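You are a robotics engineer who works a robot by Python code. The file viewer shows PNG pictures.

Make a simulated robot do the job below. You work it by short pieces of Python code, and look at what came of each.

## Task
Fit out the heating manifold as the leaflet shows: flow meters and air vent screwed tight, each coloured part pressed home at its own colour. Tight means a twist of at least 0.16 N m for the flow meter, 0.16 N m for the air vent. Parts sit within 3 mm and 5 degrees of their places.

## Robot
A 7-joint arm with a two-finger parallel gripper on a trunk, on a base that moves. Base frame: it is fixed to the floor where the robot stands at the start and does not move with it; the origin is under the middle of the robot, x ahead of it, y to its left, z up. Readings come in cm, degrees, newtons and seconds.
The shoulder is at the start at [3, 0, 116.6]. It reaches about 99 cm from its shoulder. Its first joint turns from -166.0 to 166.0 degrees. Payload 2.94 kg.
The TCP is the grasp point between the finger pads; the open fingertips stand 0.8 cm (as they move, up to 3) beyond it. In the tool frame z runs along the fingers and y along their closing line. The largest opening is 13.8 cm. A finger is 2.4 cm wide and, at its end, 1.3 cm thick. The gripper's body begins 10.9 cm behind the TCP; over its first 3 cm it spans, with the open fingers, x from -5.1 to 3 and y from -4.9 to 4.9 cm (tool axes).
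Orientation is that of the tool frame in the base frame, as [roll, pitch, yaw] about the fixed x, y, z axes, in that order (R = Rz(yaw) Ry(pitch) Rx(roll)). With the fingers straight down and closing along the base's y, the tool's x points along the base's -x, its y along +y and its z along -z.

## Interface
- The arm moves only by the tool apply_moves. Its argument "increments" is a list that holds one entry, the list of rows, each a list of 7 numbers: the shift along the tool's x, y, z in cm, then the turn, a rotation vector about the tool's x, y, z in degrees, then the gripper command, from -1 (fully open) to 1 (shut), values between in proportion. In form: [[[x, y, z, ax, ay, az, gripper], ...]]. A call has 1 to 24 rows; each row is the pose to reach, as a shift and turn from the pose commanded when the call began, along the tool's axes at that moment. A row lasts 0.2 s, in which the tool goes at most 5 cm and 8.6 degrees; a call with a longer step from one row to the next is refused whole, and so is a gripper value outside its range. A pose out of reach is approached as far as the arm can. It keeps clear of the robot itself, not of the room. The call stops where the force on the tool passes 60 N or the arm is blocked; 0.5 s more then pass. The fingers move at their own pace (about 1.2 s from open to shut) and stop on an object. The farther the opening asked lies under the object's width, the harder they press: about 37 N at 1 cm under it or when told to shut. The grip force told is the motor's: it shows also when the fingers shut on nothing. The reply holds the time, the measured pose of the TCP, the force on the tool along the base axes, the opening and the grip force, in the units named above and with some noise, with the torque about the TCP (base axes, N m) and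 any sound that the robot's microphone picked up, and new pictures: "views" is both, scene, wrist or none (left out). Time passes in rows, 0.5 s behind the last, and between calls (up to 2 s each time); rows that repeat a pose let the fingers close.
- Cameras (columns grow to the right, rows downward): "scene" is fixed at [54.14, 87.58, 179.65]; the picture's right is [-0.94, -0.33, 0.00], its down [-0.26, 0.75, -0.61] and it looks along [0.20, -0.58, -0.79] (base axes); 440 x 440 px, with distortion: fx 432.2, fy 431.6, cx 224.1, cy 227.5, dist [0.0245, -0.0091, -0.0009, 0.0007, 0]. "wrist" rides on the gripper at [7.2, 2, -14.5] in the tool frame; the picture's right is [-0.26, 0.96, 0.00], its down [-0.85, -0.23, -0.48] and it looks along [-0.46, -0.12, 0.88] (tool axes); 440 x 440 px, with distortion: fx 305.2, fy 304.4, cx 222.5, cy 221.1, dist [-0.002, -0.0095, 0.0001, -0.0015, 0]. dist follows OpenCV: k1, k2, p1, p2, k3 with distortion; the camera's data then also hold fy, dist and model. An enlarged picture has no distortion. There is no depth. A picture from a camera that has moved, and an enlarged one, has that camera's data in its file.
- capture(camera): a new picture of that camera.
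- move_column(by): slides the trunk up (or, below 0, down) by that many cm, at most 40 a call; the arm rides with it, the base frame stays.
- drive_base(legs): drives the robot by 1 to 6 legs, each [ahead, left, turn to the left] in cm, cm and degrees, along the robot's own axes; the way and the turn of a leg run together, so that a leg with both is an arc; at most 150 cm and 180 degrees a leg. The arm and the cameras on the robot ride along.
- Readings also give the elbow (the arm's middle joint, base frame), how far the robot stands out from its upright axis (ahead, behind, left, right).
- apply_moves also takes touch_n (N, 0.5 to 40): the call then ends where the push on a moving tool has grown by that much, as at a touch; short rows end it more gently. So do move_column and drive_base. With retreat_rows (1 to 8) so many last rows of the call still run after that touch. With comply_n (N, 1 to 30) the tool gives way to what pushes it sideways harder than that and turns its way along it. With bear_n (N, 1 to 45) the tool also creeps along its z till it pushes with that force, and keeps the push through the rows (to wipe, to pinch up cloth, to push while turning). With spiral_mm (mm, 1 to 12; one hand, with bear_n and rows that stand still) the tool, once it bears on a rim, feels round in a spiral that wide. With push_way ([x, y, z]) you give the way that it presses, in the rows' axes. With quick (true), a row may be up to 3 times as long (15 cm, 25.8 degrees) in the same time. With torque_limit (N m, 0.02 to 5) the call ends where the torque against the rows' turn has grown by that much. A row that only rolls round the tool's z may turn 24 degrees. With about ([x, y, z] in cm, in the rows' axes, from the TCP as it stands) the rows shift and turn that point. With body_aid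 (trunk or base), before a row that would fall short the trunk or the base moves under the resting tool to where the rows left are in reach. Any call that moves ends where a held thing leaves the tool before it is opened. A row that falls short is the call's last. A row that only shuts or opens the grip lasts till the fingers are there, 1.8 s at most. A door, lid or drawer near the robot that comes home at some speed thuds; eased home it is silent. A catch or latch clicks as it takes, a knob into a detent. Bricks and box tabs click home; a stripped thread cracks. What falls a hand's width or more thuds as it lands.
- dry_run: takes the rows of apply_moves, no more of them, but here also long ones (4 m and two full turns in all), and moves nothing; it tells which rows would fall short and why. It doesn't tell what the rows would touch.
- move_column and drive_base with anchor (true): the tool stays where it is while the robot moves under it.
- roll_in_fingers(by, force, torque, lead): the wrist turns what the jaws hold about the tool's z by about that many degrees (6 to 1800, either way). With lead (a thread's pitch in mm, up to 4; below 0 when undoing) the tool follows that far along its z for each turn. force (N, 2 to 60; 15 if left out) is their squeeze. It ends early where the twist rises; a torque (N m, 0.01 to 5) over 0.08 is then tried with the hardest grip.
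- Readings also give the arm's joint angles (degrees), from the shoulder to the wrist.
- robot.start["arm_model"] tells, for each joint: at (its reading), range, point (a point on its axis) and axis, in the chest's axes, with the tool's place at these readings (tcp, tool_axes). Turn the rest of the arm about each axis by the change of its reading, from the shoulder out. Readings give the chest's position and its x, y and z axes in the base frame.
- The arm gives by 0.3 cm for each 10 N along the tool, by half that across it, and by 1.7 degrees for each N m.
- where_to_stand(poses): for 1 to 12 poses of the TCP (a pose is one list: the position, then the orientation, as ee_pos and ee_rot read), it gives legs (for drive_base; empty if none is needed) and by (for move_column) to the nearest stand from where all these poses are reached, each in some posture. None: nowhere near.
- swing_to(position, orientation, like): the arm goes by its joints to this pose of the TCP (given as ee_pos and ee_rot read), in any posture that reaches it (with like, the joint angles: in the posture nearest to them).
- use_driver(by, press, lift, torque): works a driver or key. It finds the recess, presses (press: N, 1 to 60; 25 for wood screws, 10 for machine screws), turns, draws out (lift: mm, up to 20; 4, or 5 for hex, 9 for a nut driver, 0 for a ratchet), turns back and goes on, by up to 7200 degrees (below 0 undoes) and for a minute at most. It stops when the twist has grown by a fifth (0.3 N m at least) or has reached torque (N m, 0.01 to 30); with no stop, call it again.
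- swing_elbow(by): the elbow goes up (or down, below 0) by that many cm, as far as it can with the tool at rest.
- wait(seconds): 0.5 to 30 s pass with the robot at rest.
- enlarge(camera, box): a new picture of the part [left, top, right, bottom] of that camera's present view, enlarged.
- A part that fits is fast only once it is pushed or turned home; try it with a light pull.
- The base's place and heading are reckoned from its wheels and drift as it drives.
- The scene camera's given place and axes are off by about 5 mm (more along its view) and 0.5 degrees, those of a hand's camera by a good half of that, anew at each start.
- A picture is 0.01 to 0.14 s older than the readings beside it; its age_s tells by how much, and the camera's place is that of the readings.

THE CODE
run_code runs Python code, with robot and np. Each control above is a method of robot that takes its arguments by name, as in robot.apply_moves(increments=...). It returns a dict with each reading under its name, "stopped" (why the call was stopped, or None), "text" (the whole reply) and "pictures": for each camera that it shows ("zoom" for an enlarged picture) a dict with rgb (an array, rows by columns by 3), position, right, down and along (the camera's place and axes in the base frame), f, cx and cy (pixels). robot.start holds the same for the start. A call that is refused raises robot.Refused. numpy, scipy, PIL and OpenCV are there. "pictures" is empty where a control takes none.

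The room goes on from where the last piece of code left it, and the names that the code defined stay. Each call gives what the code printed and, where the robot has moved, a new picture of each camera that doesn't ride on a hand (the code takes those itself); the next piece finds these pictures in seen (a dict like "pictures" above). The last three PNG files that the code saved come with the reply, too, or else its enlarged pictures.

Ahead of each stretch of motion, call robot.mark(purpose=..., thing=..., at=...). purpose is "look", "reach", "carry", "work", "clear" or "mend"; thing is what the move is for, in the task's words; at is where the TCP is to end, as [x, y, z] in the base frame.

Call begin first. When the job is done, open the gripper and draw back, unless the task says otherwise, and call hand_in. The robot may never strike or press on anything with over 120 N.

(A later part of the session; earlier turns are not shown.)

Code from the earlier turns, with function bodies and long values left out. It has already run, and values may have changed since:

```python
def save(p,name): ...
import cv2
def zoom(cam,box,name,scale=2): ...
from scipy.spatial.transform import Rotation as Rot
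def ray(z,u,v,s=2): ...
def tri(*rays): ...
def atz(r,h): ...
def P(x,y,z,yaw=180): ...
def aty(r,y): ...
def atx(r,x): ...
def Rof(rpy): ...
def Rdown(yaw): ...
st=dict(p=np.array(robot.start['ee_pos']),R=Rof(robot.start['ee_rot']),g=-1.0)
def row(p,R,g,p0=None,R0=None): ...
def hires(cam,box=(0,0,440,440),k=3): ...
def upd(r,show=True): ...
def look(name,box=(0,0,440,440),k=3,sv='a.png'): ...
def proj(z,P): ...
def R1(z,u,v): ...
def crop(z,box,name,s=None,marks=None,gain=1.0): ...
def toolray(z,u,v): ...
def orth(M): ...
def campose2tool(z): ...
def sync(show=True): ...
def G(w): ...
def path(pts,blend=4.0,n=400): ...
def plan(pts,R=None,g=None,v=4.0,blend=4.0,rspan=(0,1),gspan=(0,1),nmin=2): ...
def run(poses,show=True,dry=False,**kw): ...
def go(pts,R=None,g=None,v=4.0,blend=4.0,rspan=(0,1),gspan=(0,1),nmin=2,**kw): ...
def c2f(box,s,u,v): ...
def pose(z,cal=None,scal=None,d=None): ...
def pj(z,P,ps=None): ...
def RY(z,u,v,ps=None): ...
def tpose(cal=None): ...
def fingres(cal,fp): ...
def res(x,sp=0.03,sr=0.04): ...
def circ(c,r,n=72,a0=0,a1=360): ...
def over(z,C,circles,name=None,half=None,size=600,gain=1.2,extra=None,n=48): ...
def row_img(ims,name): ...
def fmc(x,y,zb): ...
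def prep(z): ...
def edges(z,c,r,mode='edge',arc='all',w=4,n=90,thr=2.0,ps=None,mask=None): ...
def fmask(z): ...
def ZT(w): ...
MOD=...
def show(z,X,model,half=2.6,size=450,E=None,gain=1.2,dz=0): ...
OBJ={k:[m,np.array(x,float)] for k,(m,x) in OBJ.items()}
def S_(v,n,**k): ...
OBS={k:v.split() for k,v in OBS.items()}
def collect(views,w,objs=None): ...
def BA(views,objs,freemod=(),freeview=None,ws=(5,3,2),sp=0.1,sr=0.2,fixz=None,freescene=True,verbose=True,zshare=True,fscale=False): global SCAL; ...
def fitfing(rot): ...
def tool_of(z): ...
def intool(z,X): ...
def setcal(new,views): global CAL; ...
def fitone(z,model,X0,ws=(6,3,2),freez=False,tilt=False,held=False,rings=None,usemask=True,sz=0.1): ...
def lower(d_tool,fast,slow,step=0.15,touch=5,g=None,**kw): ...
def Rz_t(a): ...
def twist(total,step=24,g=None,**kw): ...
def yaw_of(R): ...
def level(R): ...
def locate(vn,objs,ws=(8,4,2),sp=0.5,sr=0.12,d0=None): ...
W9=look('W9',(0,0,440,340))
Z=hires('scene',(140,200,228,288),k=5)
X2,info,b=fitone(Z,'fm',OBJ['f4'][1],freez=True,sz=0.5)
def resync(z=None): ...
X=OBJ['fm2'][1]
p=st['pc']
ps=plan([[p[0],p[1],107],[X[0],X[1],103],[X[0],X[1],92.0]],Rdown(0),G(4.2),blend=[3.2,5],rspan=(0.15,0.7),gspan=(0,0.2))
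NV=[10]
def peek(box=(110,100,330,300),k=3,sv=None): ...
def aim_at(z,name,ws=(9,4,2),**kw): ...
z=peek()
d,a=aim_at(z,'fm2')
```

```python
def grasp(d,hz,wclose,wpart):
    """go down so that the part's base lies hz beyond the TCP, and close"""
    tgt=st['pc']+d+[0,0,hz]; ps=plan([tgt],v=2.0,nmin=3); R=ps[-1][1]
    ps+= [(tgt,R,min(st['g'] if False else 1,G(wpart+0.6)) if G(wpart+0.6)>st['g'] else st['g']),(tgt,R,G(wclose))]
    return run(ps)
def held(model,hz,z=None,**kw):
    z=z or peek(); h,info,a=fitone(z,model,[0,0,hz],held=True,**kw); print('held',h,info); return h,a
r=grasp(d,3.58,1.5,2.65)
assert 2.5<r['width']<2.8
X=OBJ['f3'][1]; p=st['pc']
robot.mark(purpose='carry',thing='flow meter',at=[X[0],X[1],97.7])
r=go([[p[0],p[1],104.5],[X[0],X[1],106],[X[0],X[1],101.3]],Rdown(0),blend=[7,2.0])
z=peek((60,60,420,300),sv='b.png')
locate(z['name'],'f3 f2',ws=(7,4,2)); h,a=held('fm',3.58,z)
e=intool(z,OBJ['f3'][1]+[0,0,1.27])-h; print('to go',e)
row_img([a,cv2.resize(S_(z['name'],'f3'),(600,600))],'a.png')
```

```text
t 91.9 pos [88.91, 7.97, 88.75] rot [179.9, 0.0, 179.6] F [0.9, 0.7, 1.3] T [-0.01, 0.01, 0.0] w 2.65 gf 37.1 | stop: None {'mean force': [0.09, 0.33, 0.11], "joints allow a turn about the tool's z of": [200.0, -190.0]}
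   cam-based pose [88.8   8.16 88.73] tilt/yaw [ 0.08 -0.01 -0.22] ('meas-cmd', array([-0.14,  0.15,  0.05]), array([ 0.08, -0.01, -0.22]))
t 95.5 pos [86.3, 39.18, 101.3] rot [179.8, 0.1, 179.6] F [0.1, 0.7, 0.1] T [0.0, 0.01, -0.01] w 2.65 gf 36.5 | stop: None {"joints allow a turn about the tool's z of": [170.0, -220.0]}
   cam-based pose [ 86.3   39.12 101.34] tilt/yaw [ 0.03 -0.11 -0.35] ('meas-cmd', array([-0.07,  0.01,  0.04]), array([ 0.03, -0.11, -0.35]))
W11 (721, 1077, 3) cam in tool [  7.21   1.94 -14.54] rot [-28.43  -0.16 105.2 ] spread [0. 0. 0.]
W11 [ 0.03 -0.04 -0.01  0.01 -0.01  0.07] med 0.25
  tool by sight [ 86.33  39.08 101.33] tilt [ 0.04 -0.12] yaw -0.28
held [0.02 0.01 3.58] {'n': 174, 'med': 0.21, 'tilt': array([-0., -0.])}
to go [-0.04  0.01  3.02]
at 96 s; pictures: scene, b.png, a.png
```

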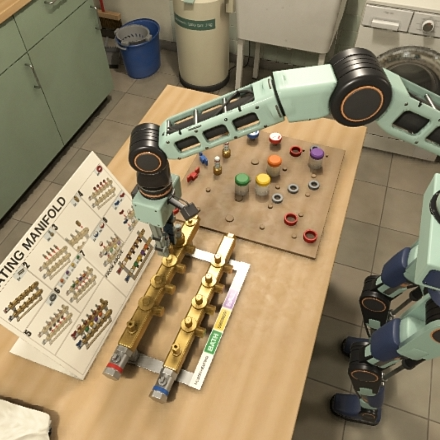

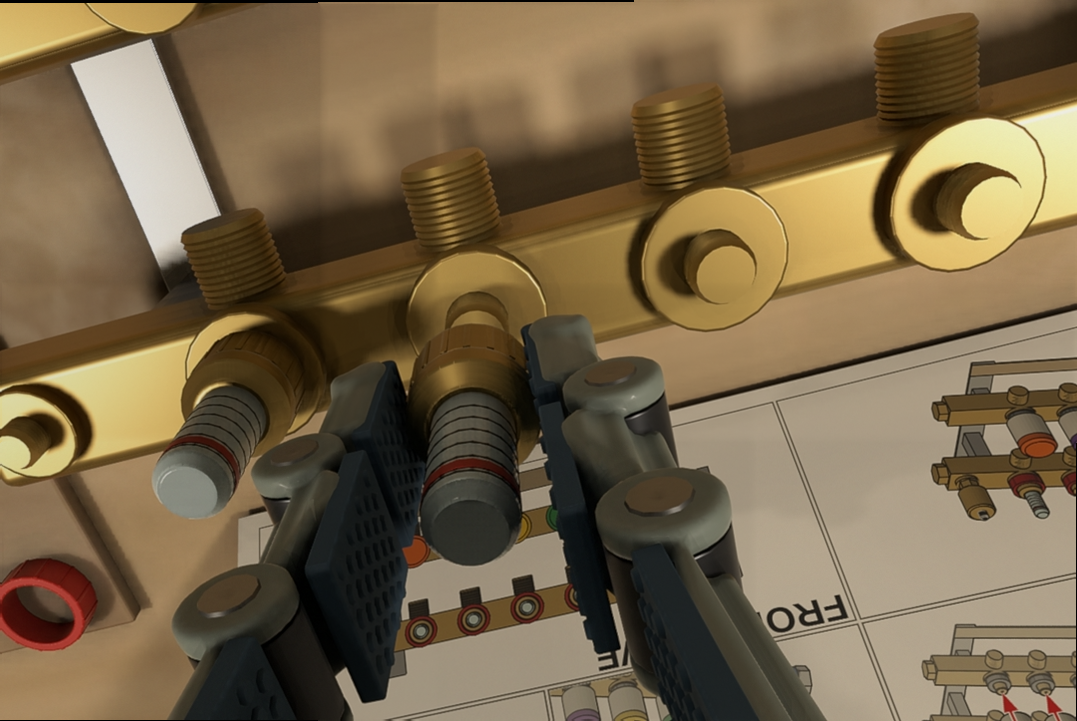

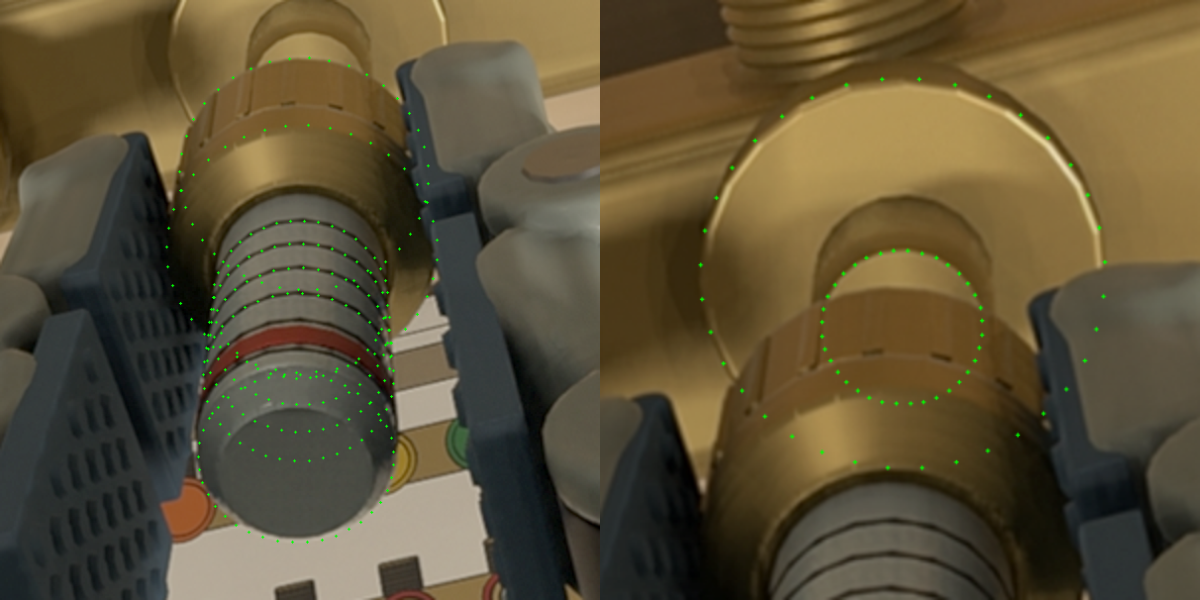

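```python
def set_and_start(e,seat,hz,sink=0.62,stud=1.27):
    r=lower(e[:2],e[2]+0.1,1.1,touch=4)
    gap=st['pm'][2]-hz-OBJ[seat][1][2]; print('gap to flange',round(gap,2))
    st['pc']=np.array([st['aim'][0],st['aim'][1],st['pm'][2]]); st['Rc']=level(st['Rc'])
    return r,gap
r,gap=set_and_start(e,'f3',3.6)
assert r['stopped'] and 0.35<gap<0.9
X=OBJ['f3'][1]; robot.mark(purpose='work',thing='flow meter',at=[X[0],X[1],97.1])
r=twist(120,step=20,bear_n=5,torque_limit=0.12)
assert not r['stopped']
r=upd(robot.roll_in_fingers(by=1300,lead=2.0,torque=0.22)); sync()
z=peek((60,60,420,300),sv='b.png'); locate(z['name'],'f2 f3')
Xs,info,a=fitone(z,'fm',X,freez=True,sz=0.5); print(Xs,info,X); row_img([a],'a.png')
```

```text
t 98.6 pos [86.36, 39.24, 97.79] rot [179.9, 0.0, 179.6] F [-0.3, -0.2, 0.3] T [0.0, 0.02, -0.01] w 2.65 gf 36.5 | stop: stopped in row 13: the force on the tool changed by as much as was asked; the commanded pose now lies on the row's line, as far along as the tool got {"joints allow a turn about the tool's z of": [170.0, -220.0], 'stopped in row 13': "the force on the tool changed by as much as was asked; the commanded pose now lies on the row's line, as far along as the tool got"}
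   cam-based pose [86.46 38.99 97.86] tilt/yaw [ 0.08 -0.13 -0.32] ('meas-cmd', array([ 0.05, -0.14,  0.79]), array([ 0.08, -0.13, -0.32]))
gap to flange 0.8
t 100.2 pos [86.46, 39.08, 97.7] rot [180.0, -0.3, 59.9] F [-1.1, 0.2, 3.5] T [-0.01, 0.05, 0.03] w 2.65 gf 37.0 | stop: None {"joints allow a turn about the tool's z of": [50.0, -340.0]}
   cam-based pose [86.41 39.06 97.63] tilt/yaw [  -0.      0.21 -120.08] ('meas-cmd', array([ 0.  , -0.07, -0.23]), array([ 0.19, -0.11,  0.24]))
t 168.8 pos [86.35, 39.17, 97.2] rot [-179.7, -0.7, -140.0] F [-0.4, -0.2, 0.1] T [-0.01, -0.01, 0.03] w 3.95 gf 0.1 | stop: the twist at the wrist rose to the torque asked for {'mean force': [0.03, -0.08, -0.04], 'fingers rolled': 959.0, 'strokes': 8}
   cam-based pose [86.42 39.2  97.17] tilt/yaw [-0.28  0.75 40.  ] ('meas-cmd', array([ 0.  ,  0.07, -0.47]), array([  0.38,   1.07, 160.32]))
W12 (721, 1077, 3) cam in tool [  7.12   1.94 -14.47] rot [-28.33   0.   105.25] spread [0. 0. 0.]
W12 [-0.01 -0.01  0.02 -0.01 -0.01  0.  ] med 0.71
  tool by sight [86.41 39.19 97.19] tilt [-0.71  0.39] yaw 40.0
[86.36 39.14 93.57] {'n': 240, 'med': 0.23, 'tilt': array([0., 0.])} [86.37 39.11 93.46]
at 169 s; pictures: scene, b.png, a.png
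```

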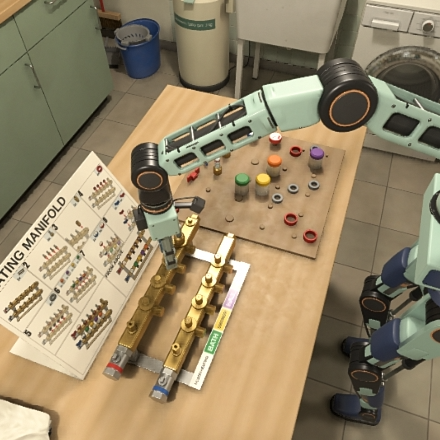

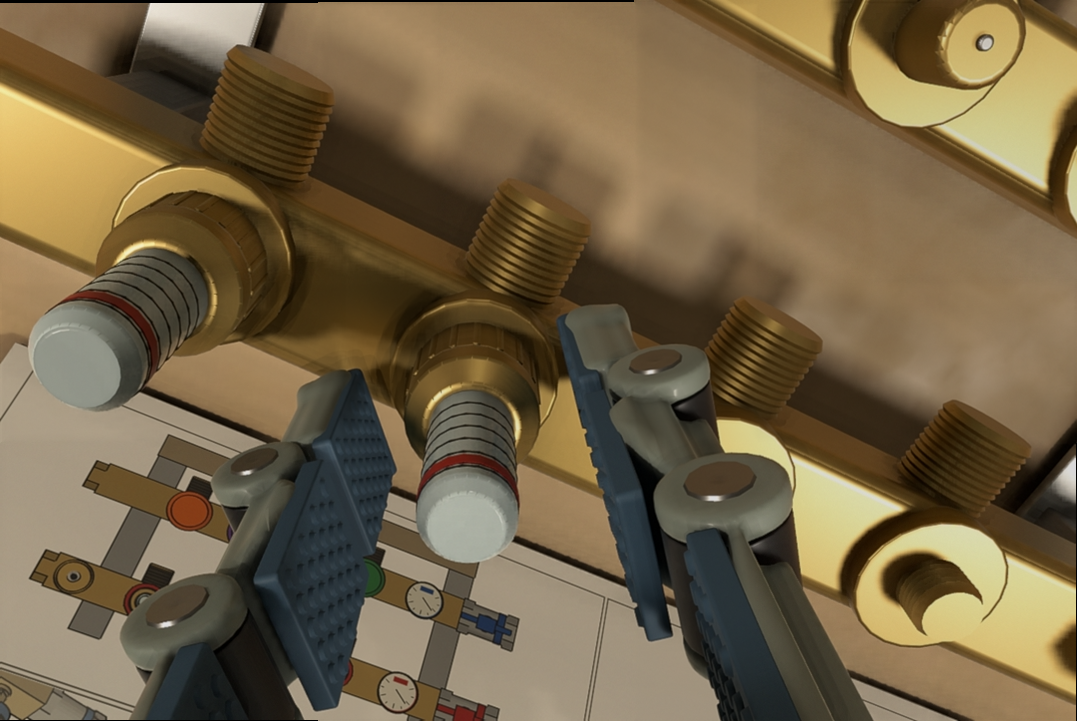

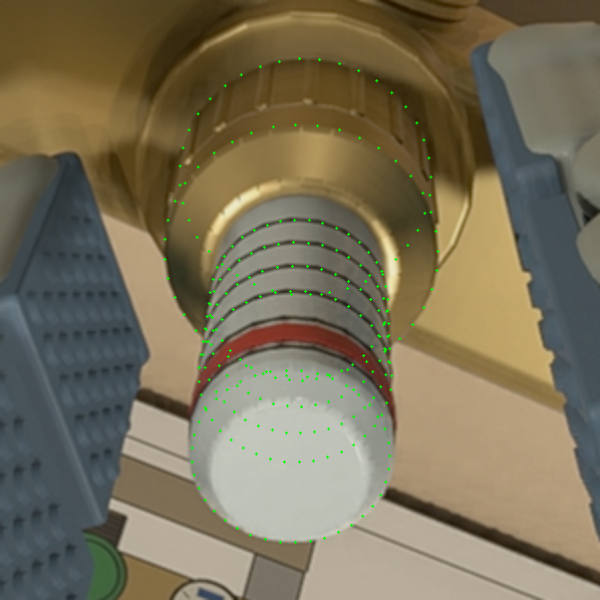

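```python
def check_reach(ps):
    rows=[row(p,R,g,st['pc'],st['Rc']) for p,R,g in ps]; t=robot.dry_run(increments=[rows])['text']
    if 'every row' not in t: print(t)
    return 'every row' in t
def to_fm(name):
    X=OBJ[name][1]; p=st['pc']
    robot.mark(purpose='reach',thing='flow meter',at=[X[0],X[1],88.65])
    ps=plan([[p[0],p[1],107],[X[0],X[1]+1,104],[X[0],X[1],99],[X[0],X[1],92.0]],Rdown(0),G(4.2),blend=[3.0,5,2],rspan=(0.15,0.7),gspan=(0,0.2))
    assert check_reach(ps); run(ps)
    z=peek(); d,a=aim_at(z,name,freez=True,sz=0.08); assert np.linalg.norm(d[:2])<0.35
    r=grasp(d,3.58,1.5,2.65); assert 2.5<r['width']<2.8
resync(z)
to_fm('fm3')
X=OBJ['f2'][1]; p=st['pc']
robot.mark(purpose='carry',thing='flow meter',at=[X[0],X[1],97.7])
ps=plan([[p[0],p[1],104.5],[X[0],X[1],106],[X[0],X[1],101.3]],Rdown(0),blend=[9,2.0]); assert check_reach(ps); run(ps)
z=peek((60,60,420,300),sv='b.png')
locate(z['name'],'f2 f1',ws=(7,4,2)); h,a=held('fm',3.58,z,freez=True,sz=0.08)
e=intool(z,OBJ['f2'][1]+[0,0,1.27])-h; print('to go',e)
row_img([a,cv2.resize(S_(z['name'],'f2'),(600,600))],'a.png')
```

```text
t 172.9 pos [88.93, -0.05, 91.99] rot [180.0, -0.3, 179.9] F [-0.1, 0.2, 0.8] T [-0.01, -0.01, 0.01] w 4.09 gf 0.0 | stop: None {"joints allow a turn about the tool's z of": [210.0, -180.0]}
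   cam-based pose [89.02 -0.04 92.04] tilt/yaw [ 0.08  0.01 -0.01] ('meas-cmd', array([ 0.1 , -0.04,  0.04]), array([ 0.08,  0.01, -0.01]))
W13 (599, 658, 3) cam in tool [  7.19   1.94 -14.51] rot [-28.64   0.15 105.16] spread [0. 0. 0.]
fm3 seen at [88.97  0.02 85.05] map [88.92  0.   85.09] {'n': 227, 'med': 0.19, 'tilt': array([ 0., -0.])} from tool [-0.04  0.06 -6.99]
t 175.0 pos [88.89, 0.07, 88.56] rot [180.0, -0.3, 179.9] F [0.3, -0.3, 0.3] T [0.02, -0.01, -0.03] w 2.64 gf 36.7 | stop: None {'mean force': [0.13, 0.09, 0.21], "joints allow a turn about the tool's z of": [210.0, -180.0]}
   cam-based pose [88.94  0.12 88.55] tilt/yaw [ 0.08  0.03 -0.07] ('meas-cmd', array([ 0.07,  0.06, -0.04]), array([ 0.08,  0.03, -0.07]))
t 179.6 pos [86.41, 45.1, 101.28] rot [180.0, -0.3, 179.9] F [-0.5, -0.2, -1.1] T [0.02, -0.01, -0.05] w 2.64 gf 36.7 | stop: None {"joints allow a turn about the tool's z of": [160.0, -210.0]}
   cam-based pose [ 86.54  45.1  101.19] tilt/yaw [0.   0.04 0.04] ('meas-cmd', array([ 0.1 , -0.02, -0.11]), array([0.  , 0.04, 0.04]))
W14 (721, 1077, 3) cam in tool [  7.14   1.94 -14.38] rot [-28.63   0.07 105.11] spread [0. 0. 0.]
W14 [-0.07  0.01  0.04  0.03 -0.01 -0.01] med 0.25
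  tool by sight [ 86.47  45.11 101.23] tilt [0.04 0.03] yaw 0.03
held [ 0.   -0.01  3.57] {'n': 194, 'med': 0.23, 'tilt': array([-0.,  0.])}
to go [0.03 0.02 2.92]
at 180 s; pictures: scene, b.png, a.png
```

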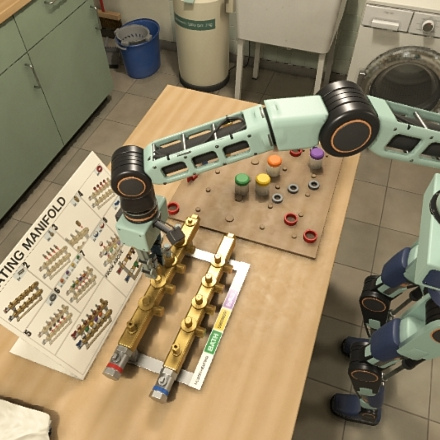

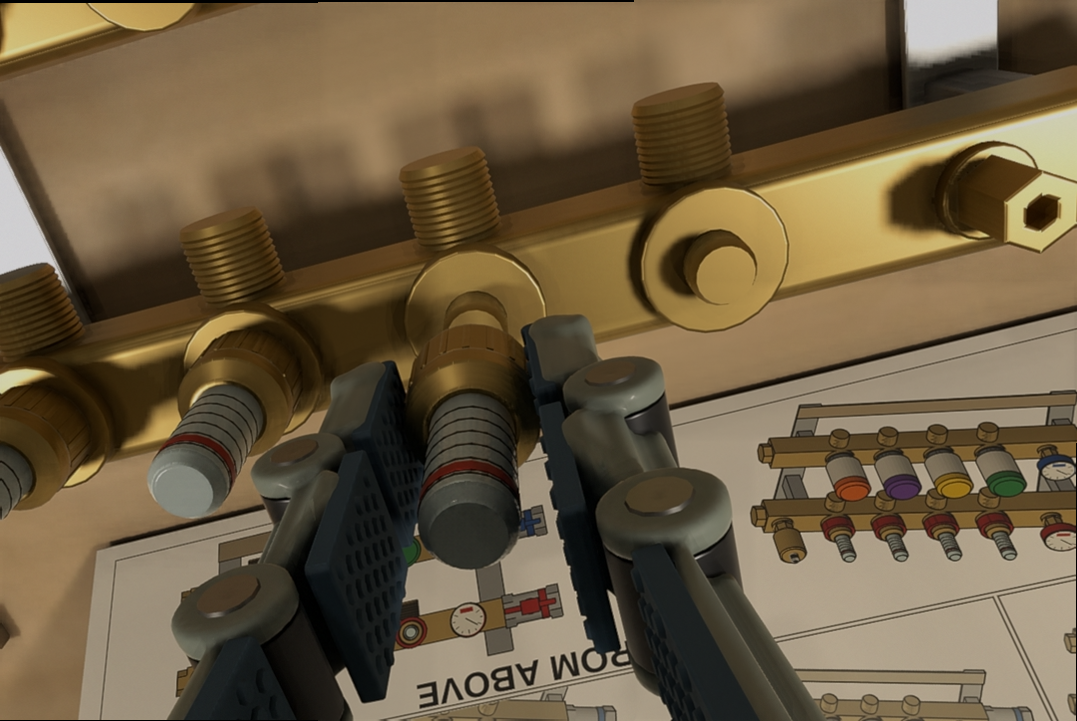

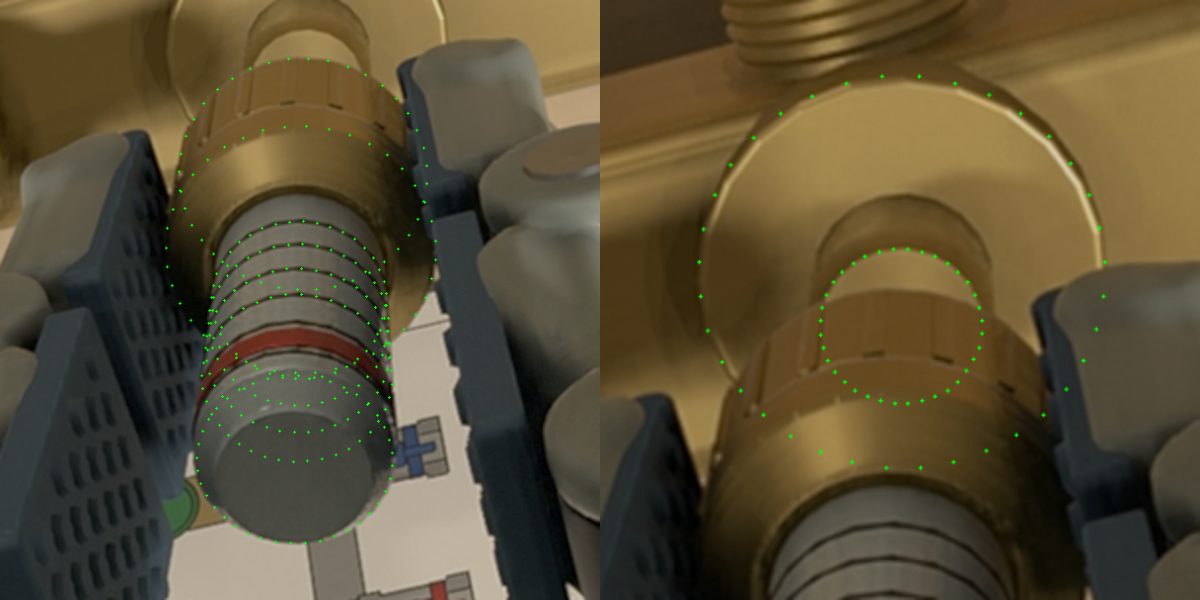

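```python
def screw_fm(e,seat,nb):
    r,gap=set_and_start(e,seat,3.58)
    assert r['stopped'] and 0.35<gap<0.9
    X=OBJ[seat][1]; robot.mark(purpose='work',thing='flow meter',at=[X[0],X[1],97.1])
    r=twist(120,step=20,bear_n=5,torque_limit=0.12)
    assert not r['stopped']
    r=upd(robot.roll_in_fingers(by=1300,lead=2.0,torque=0.22)); sync()
    z=peek((60,60,420,300),sv='b.png'); locate(z['name'],nb)
    Xs,info,a=fitone(z,'fm',X,freez=True,sz=0.5); print(Xs,info,X); row_img([a],'a.png'); return z
z=screw_fm(e,'f2','f1 f2 f3')
```

```text
t 183.0 pos [86.48, 45.21, 97.74] rot [180.0, -0.2, 179.9] F [1.5, -0.8, 0.2] T [-0.02, -0.03, 0.0] w 2.64 gf 36.5 | stop: stopped in row 15: the force on the tool changed by as much as was asked; the commanded pose now lies on the row's line, as far along as the tool got {"joints allow a turn about the tool's z of": [160.0, -210.0], 'stopped in row 15': "the force on the tool changed by as much as was asked; the commanded pose now lies on the row's line, as far along as the tool got"}
   cam-based pose [86.52 45.07 97.6 ] tilt/yaw [-0.02 -0.02 -0.04] ('meas-cmd', array([ 0.12, -0.07,  0.43]), array([-0.02, -0.02, -0.04]))
gap to flange 0.56
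t 184.6 pos [86.4, 45.13, 97.63] rot [179.9, -0.4, 59.9] F [2.4, 0.2, 2.7] T [0.02, 0.05, 0.03] w 2.64 gf 36.8 | stop: None {"joints allow a turn about the tool's z of": [40.0, -330.0]}
   cam-based pose [86.55 45.18 97.42] tilt/yaw [   0.06    0.38 -119.91] ('meas-cmd', array([ 0.14,  0.05, -0.18]), array([ 0.3 , -0.24,  0.13]))
t 255.0 pos [86.45, 45.21, 97.08] rot [-180.0, -0.2, -140.4] F [-0.2, 0.2, 0.2] T [0.02, -0.03, 0.01] w 3.95 gf 0.0 | stop: the twist at the wrist rose to the torque asked for {'mean force': [-0.06, -0.02, 0.14], 'fingers rolled': 948.0, 'strokes': 8}
   cam-based pose [86.58 45.28 97.02] tilt/yaw [ 0.    0.13 39.68] ('meas-cmd', array([ 0.17,  0.14, -0.4 ]), array([  0.12,   0.13, 159.72]))
W15 (721, 1077, 3) cam in tool [  7.08   1.92 -14.44] rot [-28.45   0.02 105.17] spread [0. 0. 0.]
W15 [-0.08 -0.1   0.01  0.02  0.01 -0.01] med 0.78
  tool by sight [86.49 45.18 97.03] tilt [-0.06  0.11] yaw 39.67
[86.45 45.14 93.53] {'n': 231, 'med': 0.24, 'tilt': array([0., 0.])} [86.44 45.12 93.47]
at 255 s; pictures: scene, b.png, a.png
```

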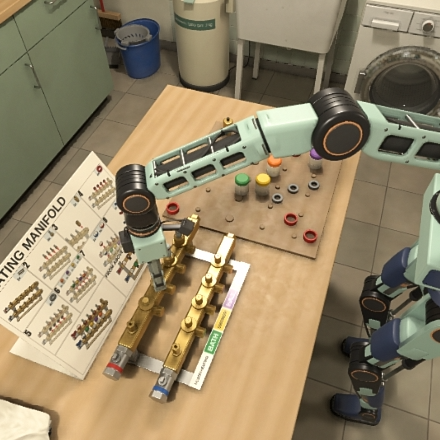

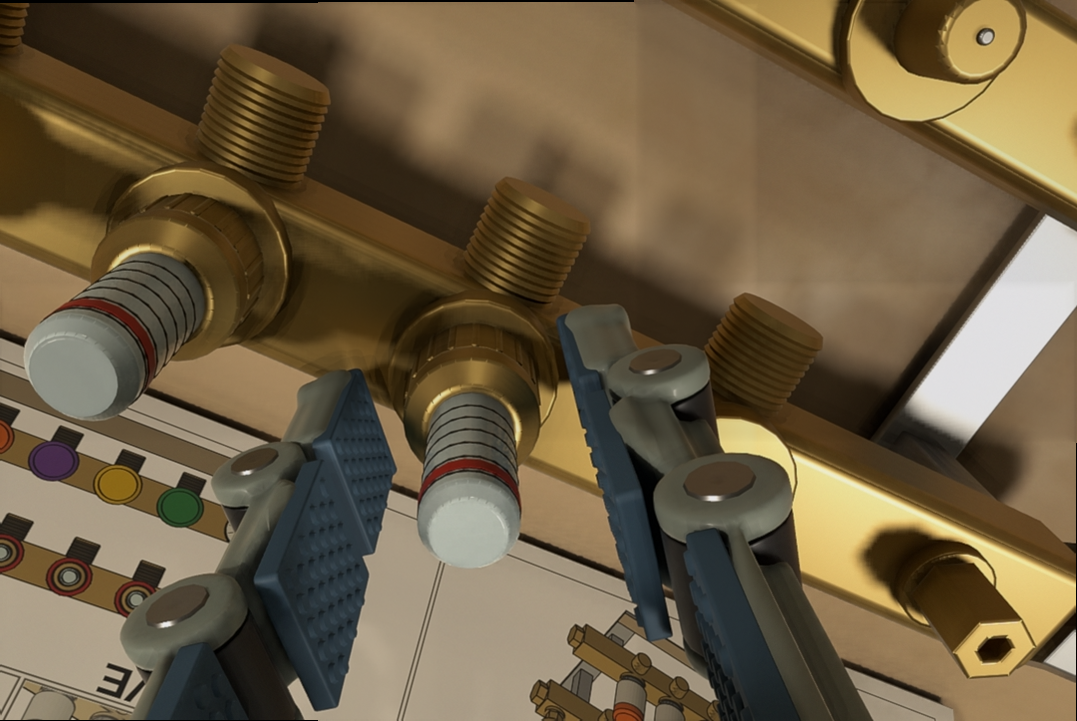

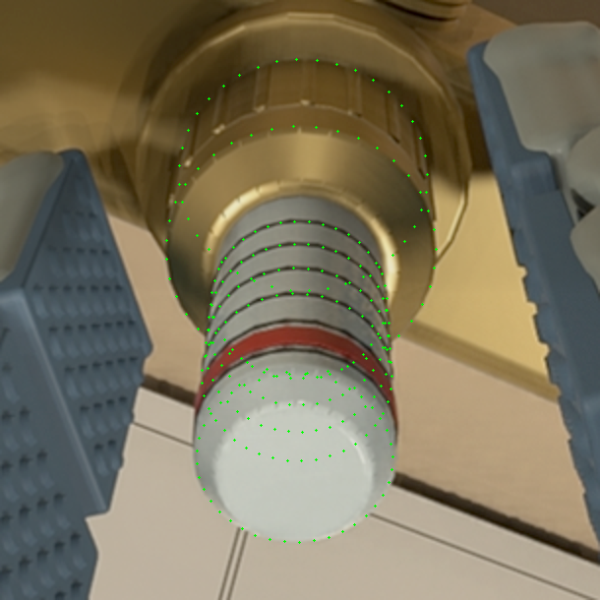

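```python
resync(z)
to_fm('fm4')
X=OBJ['f1'][1]; p=st['pc']
robot.mark(purpose='carry',thing='flow meter',at=[X[0],X[1],97.7])
ps=plan([[p[0],p[1],104.5],[X[0]-1.0,X[1]-7,106]],Rdown(0),blend=[9]); assert check_reach(ps); run(ps)
def step(ahead,left):
    r=upd(robot.drive_base(legs=[[ahead,left,0]])); print('base',r['robot x, y, heading'],r['chest position'])
    sync(); st['pc'],st['Rc']=st['pm'].copy(),st['Rm'].copy(); return r
step(1.0,7)
ps=plan([[X[0],X[1],104.5],[X[0],X[1],101.3]],Rdown(0),v=2.5); assert check_reach(ps); run(ps)
z=peek((60,60,420,300),sv='b.png')
row_img([S_(z['name'],'f1'),S_(z['name'],'f2')],'a.png')
```

```text
t 260.3 pos [89.04, -7.96, 91.87] rot [179.9, -0.1, -179.8] F [0.0, 0.7, 0.9] T [0.0, 0.0, 0.0] w 4.14 gf 0.0 | stop: None {"joints allow a turn about the tool's z of": [210.0, -170.0]}
   cam-based pose [89.2  -8.05 92.01] tilt/yaw [ 0.1  -0.07  0.27] ('meas-cmd', array([ 0.25, -0.05,  0.01]), array([ 0.1 , -0.07,  0.27]))
W16 (599, 658, 3) cam in tool [  7.09   1.86 -14.61] rot [-28.54   0.05 105.18] spread [0. 0. 0.]
fm4 seen at [89.   -8.03 85.05] map [88.94 -8.   85.08] {'n': 224, 'med': 0.2, 'tilt': array([0., 0.])} from tool [-0.2   0.02 -6.96]
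t 262.2 pos [88.93, -8.07, 88.6] rot [179.8, -0.1, -179.8] F [0.0, -0.6, 0.1] T [-0.01, 0.0, 0.0] w 2.64 gf 36.6 | stop: None {'mean force': [0.26, -0.07, 0.45], "joints allow a turn about the tool's z of": [210.0, -170.0]}
   cam-based pose [88.88 -8.14 88.53] tilt/yaw [ 0.14 -0.09  0.27] ('meas-cmd', array([ 0.14, -0.16, -0.09]), array([ 0.14, -0.09,  0.27]))
t 266.9 pos [85.58, 44.13, 106.09] rot [179.9, -0.1, -179.8] F [0.7, -0.3, -0.6] T [-0.03, 0.0, -0.02] w 2.64 gf 36.8 | stop: None {"joints allow a turn about the tool's z of": [160.0, -210.0]}
   cam-based pose [ 85.58  44.2  106.01] tilt/yaw [ 0.17 -0.09  0.34] ('meas-cmd', array([0.07, 0.08, 0.01]), array([ 0.17, -0.09,  0.34]))
t 268.1 pos [86.55, 51.32, 106.07] rot [180.0, -0.1, -179.7] F [0.6, 0.6, -0.5] T [-0.07, 0.02, 0.03] w 2.64 gf 37.3 | stop: None {}
base [23.89, 20.62, 0.2] [24.23, 20.97, 121.77]
   cam-based pose [ 86.36  51.43 105.93] tilt/yaw [-0.04 -0.1   0.28] ('meas-cmd', array([ 0.86,  7.3 , -0.07]), array([-0.04, -0.1 ,  0.28]))
t 269.1 pos [86.67, 50.99, 101.51] rot [179.8, -0.1, -179.7] F [-0.4, -0.5, -0.2] T [0.02, 0.0, 0.01] w 2.64 gf 36.5 | stop: None {"joints allow a turn about the tool's z of": [160.0, -220.0]}
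   cam-based pose [ 86.82  50.84 101.51] tilt/yaw [ 0.19 -0.06  0.32] ('meas-cmd', array([ 0.31, -0.29,  0.21]), array([ 0.19, -0.06,  0.32]))
W17 (721, 1077, 3) cam in tool [  7.1    1.81 -14.48] rot [-28.54   0.03 105.23] spread [0. 0. 0.]
at 269 s; pictures: scene, b.png, a.png
```

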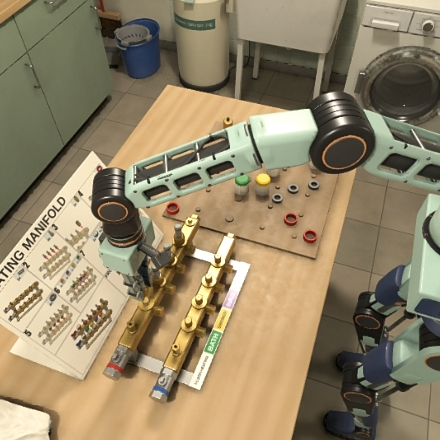

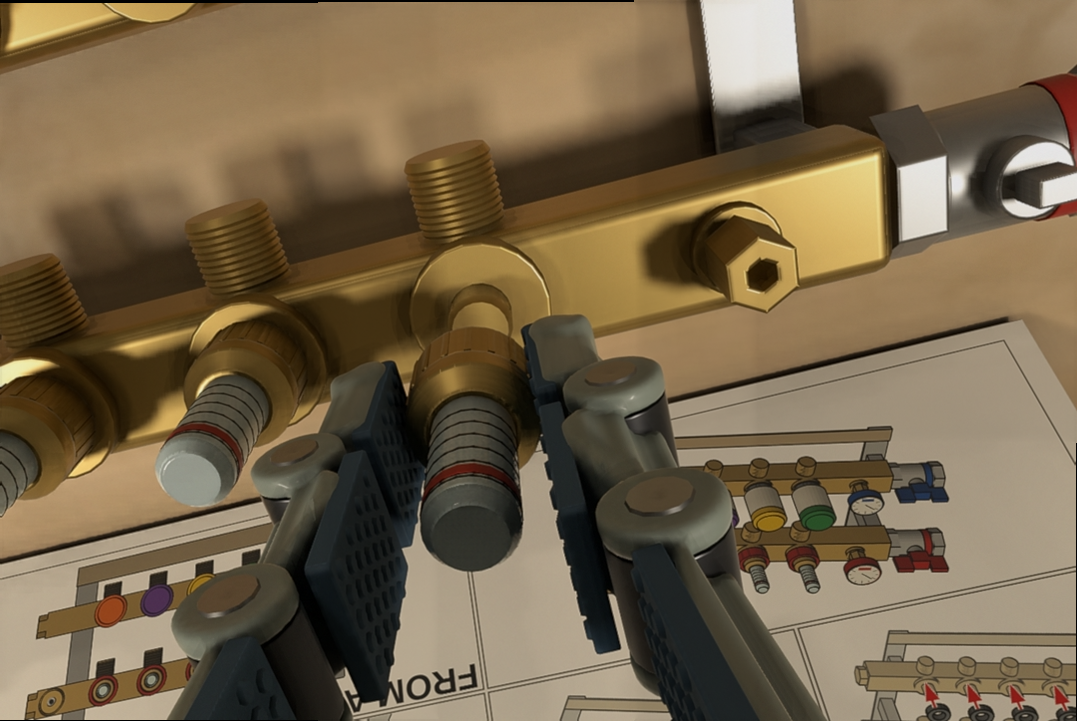

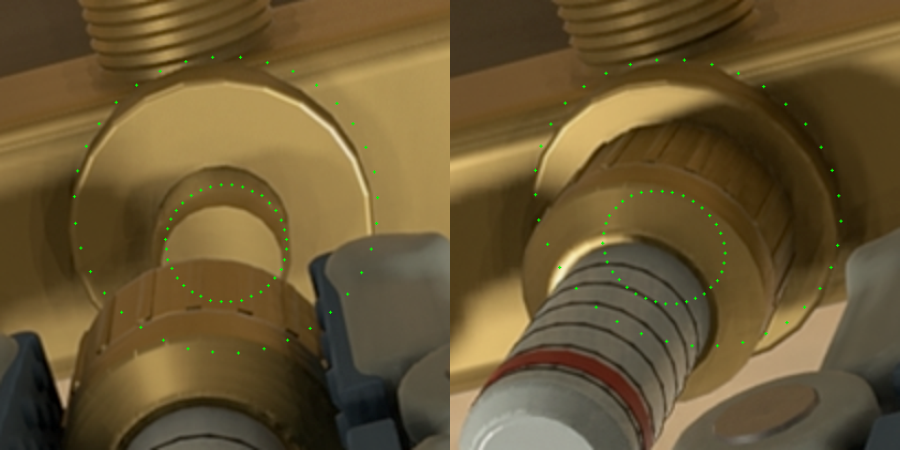

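```python
for k in '4321': OBJ['F'+k]=['fm',OBJ['f'+k][1]+[0,0,0.03]]
locate(z['name'],'f1 F2',ws=(9,6,3,2),d0=[-0.25,0.05,0,0,0,0]); h,a=held('fm',3.55,z,freez=True,sz=0.08)
e=intool(z,OBJ['f1'][1]+[0,0,1.27])-h; print('to go',e)
row_img([a,cv2.resize(S_(z['name'],'f1'),(600,600)),cv2.resize(S_(z['name'],'F2',half=3.5),(600,600))],'a.png')
```

```text
W17 [-0.18  0.1  -0.16  0.07 -0.01 -0.15] med 0.24
  tool by sight [ 86.64  50.93 101.35] tilt [ 0.25 -0.07] yaw 0.17
held [-0.07 -0.    3.61] {'n': 195, 'med': 0.24, 'tilt': array([-0.,  0.])}
to go [0.22 0.17 3.  ]
at 269 s; pictures: a.png
```

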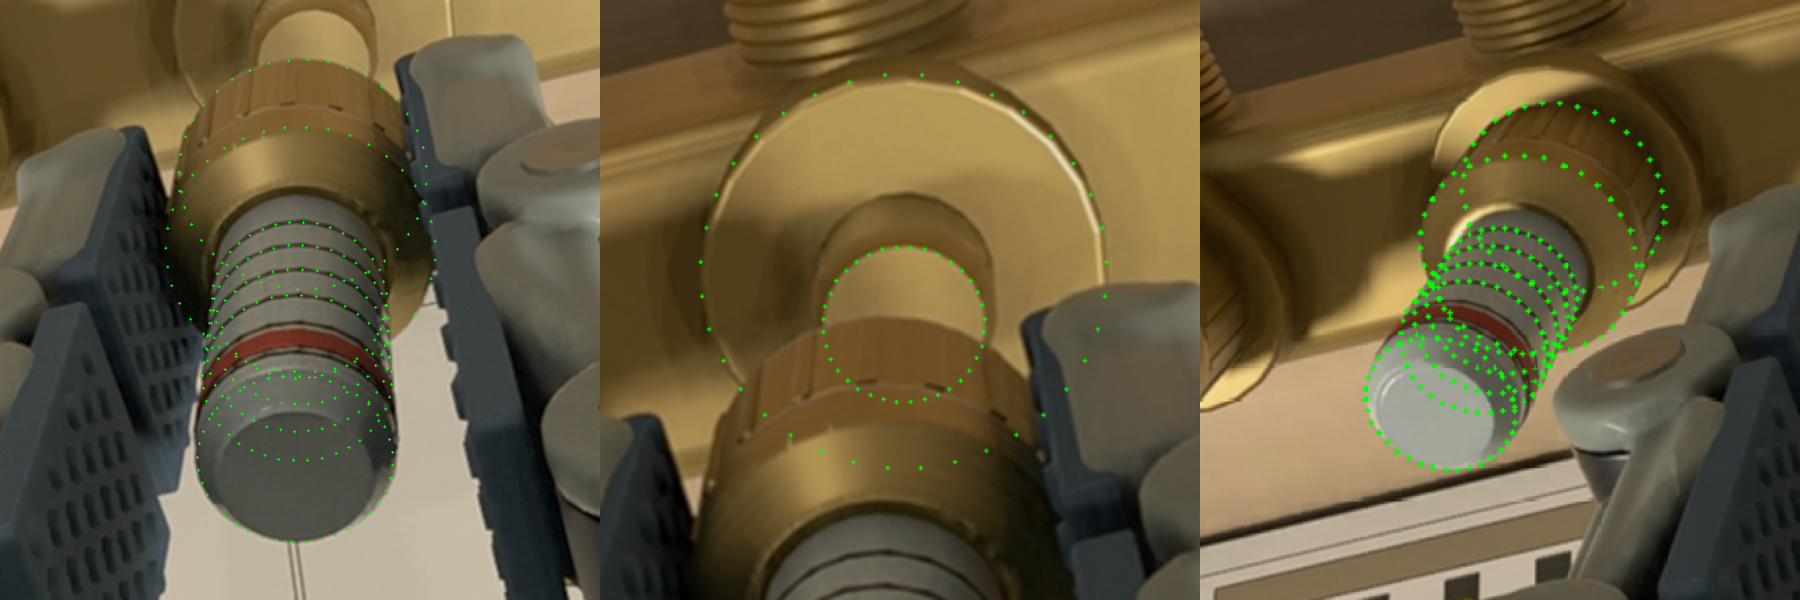

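```python
def adopt(z): st['pc'],st['Rc']=tool_of(z)
def lower_to(xy,zfast,slow,R=None,step=0.15,touch=4,**kw):
    """TCP sideways to xy on the way down to zfast, then up to 'slow' cm further in short rows"""
    p0,R0=st['pc'].copy(),st['Rc']; R=level(R0) if R is None else R; g=st['g']
    dxy=np.r_[np.array(xy)[:2]-p0[:2],0]; fast=p0[2]-zfast; rv=Rot.from_matrix(R0.T@R).as_rotvec()
    n=max(2,int(np.ceil(fast/0.5))); ps=[]
    for i in range(1,n+1):
        u=min(1,i/max(1,n*0.6)); ps.append((p0+dxy*u+[0,0,-fast*i/n],R0@Rot.from_rotvec(rv*u).as_matrix(),g))
    m=min(24-n,int(np.ceil(slow/step)))
    for i in range(1,m+1): ps.append((p0+dxy+[0,0,-fast-slow*i/m],R,g))
    r=run(ps,touch_n=touch,**kw)
    if r['stopped']: st['pc']=np.array([xy[0],xy[1],(st['pm'][2]+r['ee_pos'][2])/2]); st['Rc']=R
    return r
def tcp_for(X,h,R): return np.array(X)-R@np.array(h)
adopt(z); X=OBJ['f1'][1]; T=tcp_for(X,h,level(st['Rc']))
r=lower_to(T,T[2]+1.15,1.1); gap=st['pc'][2]-T[2]; print('gap',gap)
assert r['stopped'] and 0.35<gap<0.9
robot.mark(purpose='work',thing='flow meter',at=[X[0],X[1],97.1])
r=twist(120,step=20,bear_n=5,torque_limit=0.12)
assert not r['stopped']
r=upd(robot.roll_in_fingers(by=1300,lead=2.0,torque=0.22)); sync()
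z=peek((60,60,420,300),sv='b.png'); locate(z['name'],'F2 f1')
Xs,info,a=fitone(z,'fm',X,freez=True,sz=0.5); print(Xs,info,X); row_img([a],'a.png')
```

```text
t 272.5 pos [86.44, 51.17, 97.62] rot [179.9, 0.0, -179.8] F [2.0, -1.3, 0.9] T [0.02, 0.03, -0.05] w 2.64 gf 36.8 | stop: stopped in row 15: the force on the tool changed by as much as was asked; the commanded pose now lies on the row's line, as far along as the tool got {"joints allow a turn about the tool's z of": [160.0, -220.0], 'stopped in row 15': "the force on the tool changed by as much as was asked; the commanded pose now lies on the row's line, as far along as the tool got"}
   cam-based pose [86.54 51.1  97.68] tilt/yaw [ 0.12 -0.17  0.28] ('meas-cmd', array([ 0.11, -0.03,  0.54]), array([ 0.12, -0.17,  0.11]))
gap 0.5600653933194053
t 274.2 pos [86.59, 51.25, 97.62] rot [179.9, 0.0, 60.0] F [4.2, -1.6, 5.0] T [0.04, -0.15, 0.03] w 2.64 gf 36.7 | stop: None {"joints allow a turn about the tool's z of": [40.0, -340.0]}
   cam-based pose [86.82 51.2  97.67] tilt/yaw [   0.22   -0.07 -119.91] ('meas-cmd', array([0.39, 0.08, 0.02]), array([-0.17, -0.16, -0.07]))
t 344.1 pos [86.57, 51.08, 97.18] rot [-179.9, 0.0, -125.1] F [-0.5, 0.5, -0.1] T [-0.04, 0.0, 0.0] w 4.05 gf 0.1 | stop: the twist at the wrist rose to the torque asked for {'mean force': [0.12, -0.24, -0.01], 'fingers rolled': 948.0, 'strokes': 8}
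   cam-based pose [86.53 51.05 97.03] tilt/yaw [-0.1   0.17 54.86] ('meas-cmd', array([ 0.1 , -0.08, -0.64]), array([  0.02,   0.3 , 174.7 ]))
W18 (721, 1077, 3) cam in tool [  7.2    1.98 -14.37] rot [-28.21  -0.04 105.29] spread [0. 0. 0.]
W18 [-0.03  0.1   0.04  0.13 -0.12 -0.04] med 0.28
  tool by sight [86.5  51.15 97.07] tilt [-0.06 -0.1 ] yaw 54.82
[86.5  51.14 93.53] {'n': 234, 'med': 0.24, 'tilt': array([-0., -0.])} [86.5  51.12 93.48]
at 344 s; pictures: scene, b.png, a.png
```

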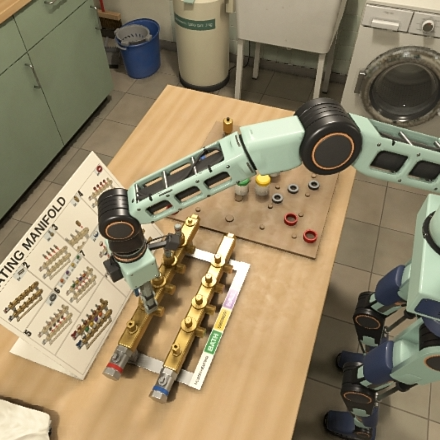

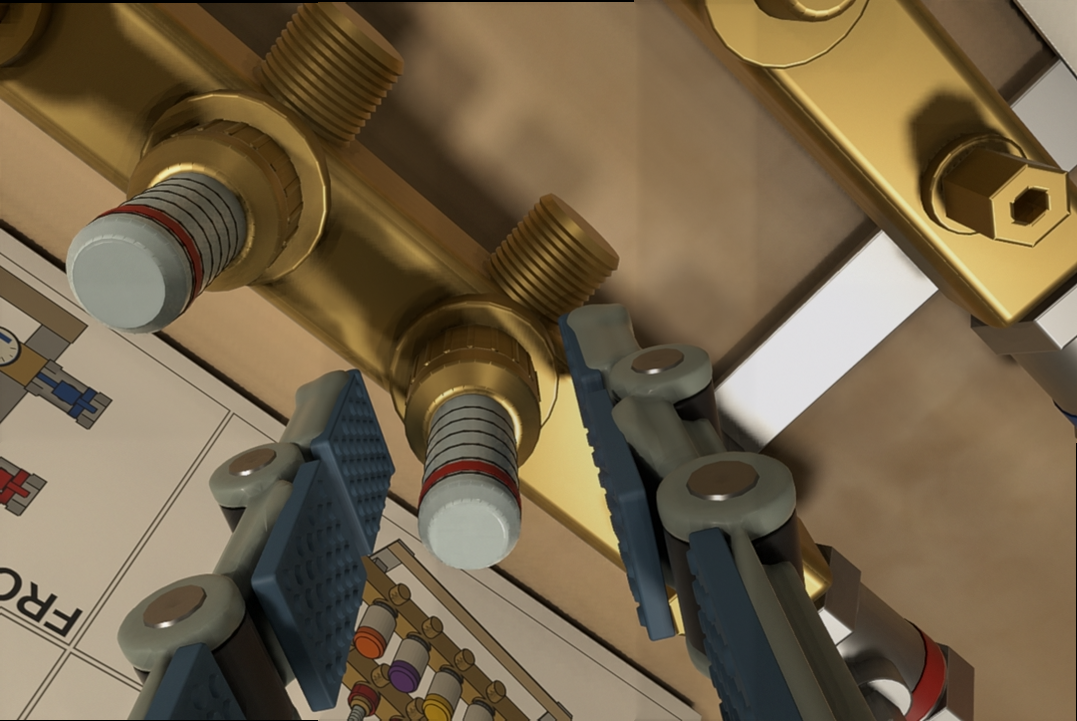

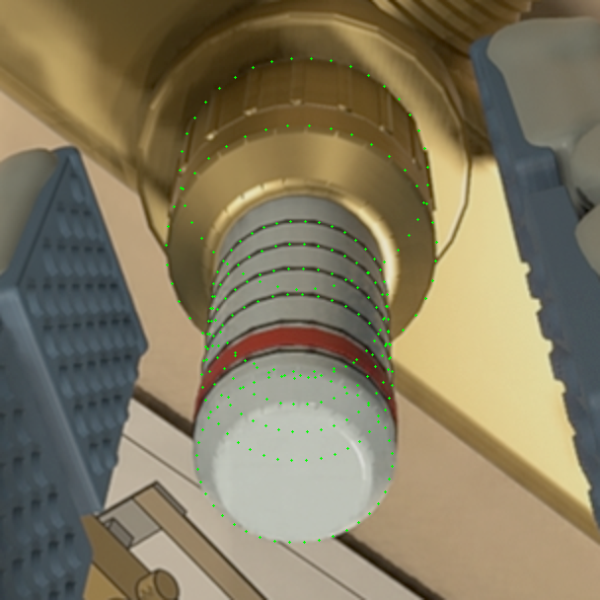

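```python
ZB=85.09
MOD['vent']=dict(bot=[1.45,1.5,'edge',(0,75)],sh=[5.0,1.5,'edge',(100,180)],top=[5.2,1.3,'edge',(0,70)],cap=[6.05,0.42,'edge',(90,180)])
OBJ['vent']=['vent',np.array([91.95,-17.97,ZB])]
row_img([S_(v,'vent',half=4,size=600,dz=-1.2) for v in('SC0','W1','W2')],'a.png')
```

```text
at 344 s; pictures: a.png
```

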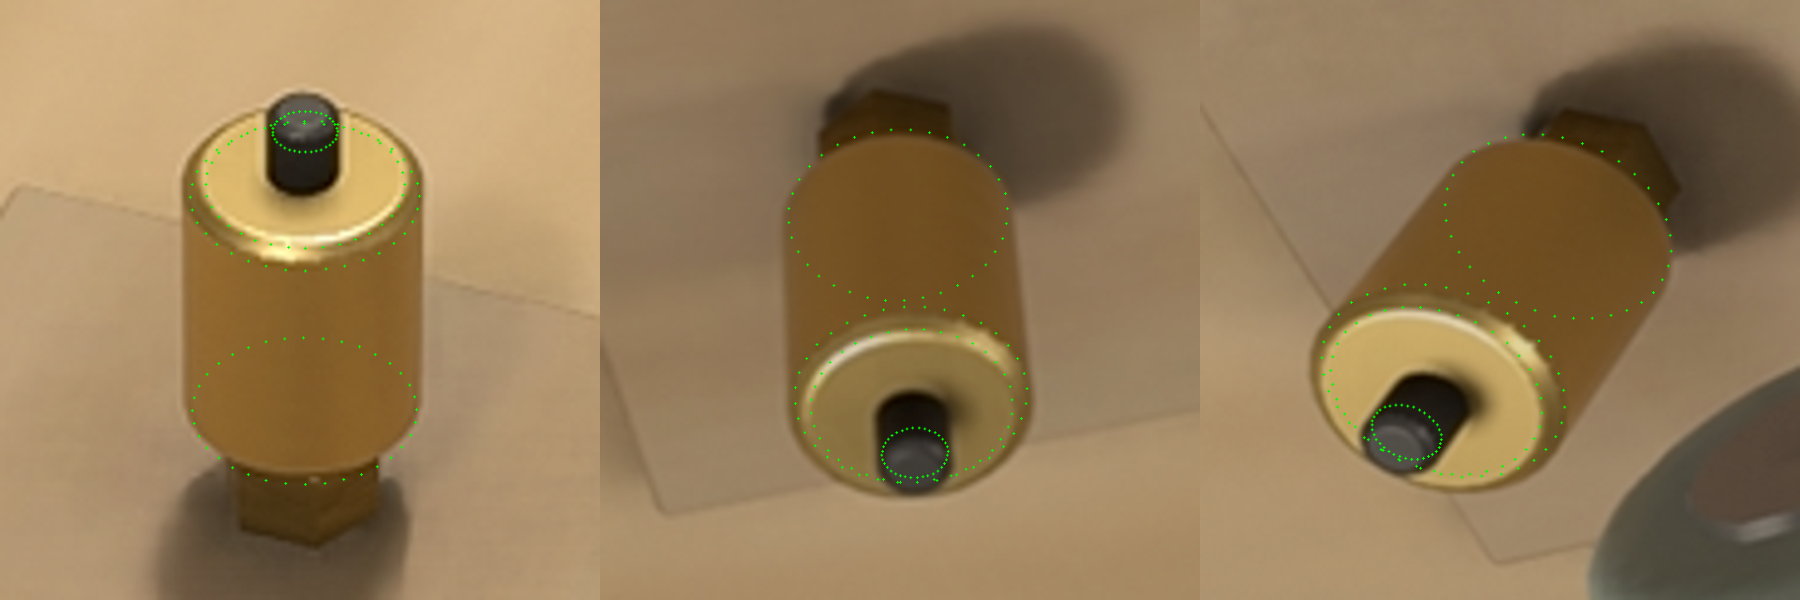

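```python
MOD['vent']=dict(bot=[1.68,1.56,'edge',(0,75)],sh=[5.2,1.57,'edge',(100,180)],cap=[6.25,0.48,'edge',(90,180)],capb=[5.45,0.5,'edge',(0,80)])
for v in('SC0','W1','W2'): OBS[v]=OBS[v]+['vent']
BA(['SC0','W1','W2'],['vent'],freemod=['vent'],freeview=[],ws=(3,2)); 
dz=OBJ['vent'][1][2]-ZB; OBJ['vent'][1][2]=ZB
for v in MOD['vent'].values(): v[0]+=dz
print(MOD['vent'],OBJ['vent'])
resync(z); X=OBJ['vent'][1]; p=st['pc']
robot.mark(purpose='reach',thing='air vent',at=[X[0],X[1],ZB+5.4])
ps=plan([[p[0],p[1],107],[X[0]-1,X[1]+15,104]],Rdown(0),G(4.8),blend=[3.0],rspan=(0.15,0.7),gspan=(0.2,0.5)); assert check_reach(ps); run(ps)
step(0,-15)
ps=plan([[X[0],X[1],100],[X[0],X[1],96.5]],Rdown(0),v=2.5,blend=2); assert check_reach(ps); run(ps)
z=peek((60,60,420,300),sv='b.png'); d,a=aim_at(z,'vent'); row_img([a],'a.png')
```

```text
SC0  med 0.25
W1  med 0.25
W2  med 0.25
vent [ 91.98 -17.98  85.08] [0.01 0.01 0.15] {}
vent {'bot': [1.66, 1.58], 'sh': [5.23, 1.57], 'cap': [6.32, 0.46], 'capb': [5.37, 0.46]}
{'bot': [np.float64(1.6442708190257136), 1.5774820775579002, 'edge', (0, 75)], 'sh': [np.float64(5.212435995578827), 1.565777062074007, 'edge', (100, 180)], 'cap': [np.float64(6.303741381469691), 0.4568227814547681, 'edge', (90, 180)], 'capb': [np.float64(5.359376641749984), 0.45759803831012513, 'edge', (0, 80)]} ['vent', array([ 91.98, -17.98,  85.09])]
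t 348.6 pos [91.09, -3.09, 104.05] rot [-179.9, -0.1, -179.9] F [-0.8, 0.3, 0.3] T [0.04, 0.01, -0.01] w 4.73 gf 0.1 | stop: None {"joints allow a turn about the tool's z of": [200.0, -160.0]}
   cam-based pose [ 91.25  -3.07 103.93] tilt/yaw [-0.1   0.03  0.16] ('meas-cmd', array([ 0.27, -0.08, -0.07]), array([-0.1 ,  0.03,  0.16]))
t 350.8 pos [91.19, -17.81, 104.0] rot [-179.8, 0.0, -179.8] F [0.3, 0.0, 0.4] T [-0.01, 0.02, 0.01] w 4.73 gf 0.0 | stop: None {}
base [24.22, 6.06, 0.5] [24.29, 6.01, 121.66]
   cam-based pose [ 91.28 -17.84 103.99] tilt/yaw [-0.17  0.06  0.23] ('meas-cmd', array([  0.3 , -14.86,  -0.01]), array([-0.17,  0.06,  0.23]))
t 352.1 pos [91.92, -17.93, 96.53] rot [-179.9, -0.1, -179.8] F [-0.4, -0.8, 0.5] T [0.02, 0.02, 0.0] w 4.73 gf 0.1 | stop: None {"joints allow a turn about the tool's z of": [200.0, -160.0]}
   cam-based pose [ 91.97 -18.04  96.57] tilt/yaw [-0.07  0.06  0.25] ('meas-cmd', array([-0.01, -0.05,  0.07]), array([-0.07,  0.06,  0.25]))
W19 (721, 1077, 3) cam in tool [  7.16   1.84 -14.54] rot [-28.41   0.04 105.2 ] spread [0. 0. 0.]
vent seen at [ 92.08 -17.84  85.09] map [ 91.98 -17.98  85.09] {'n': 158, 'med': 0.53, 'tilt': array([-0.,  0.])} from tool [  0.11   0.2  -11.48]
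at 352 s; pictures: scene, b.png, a.png
```

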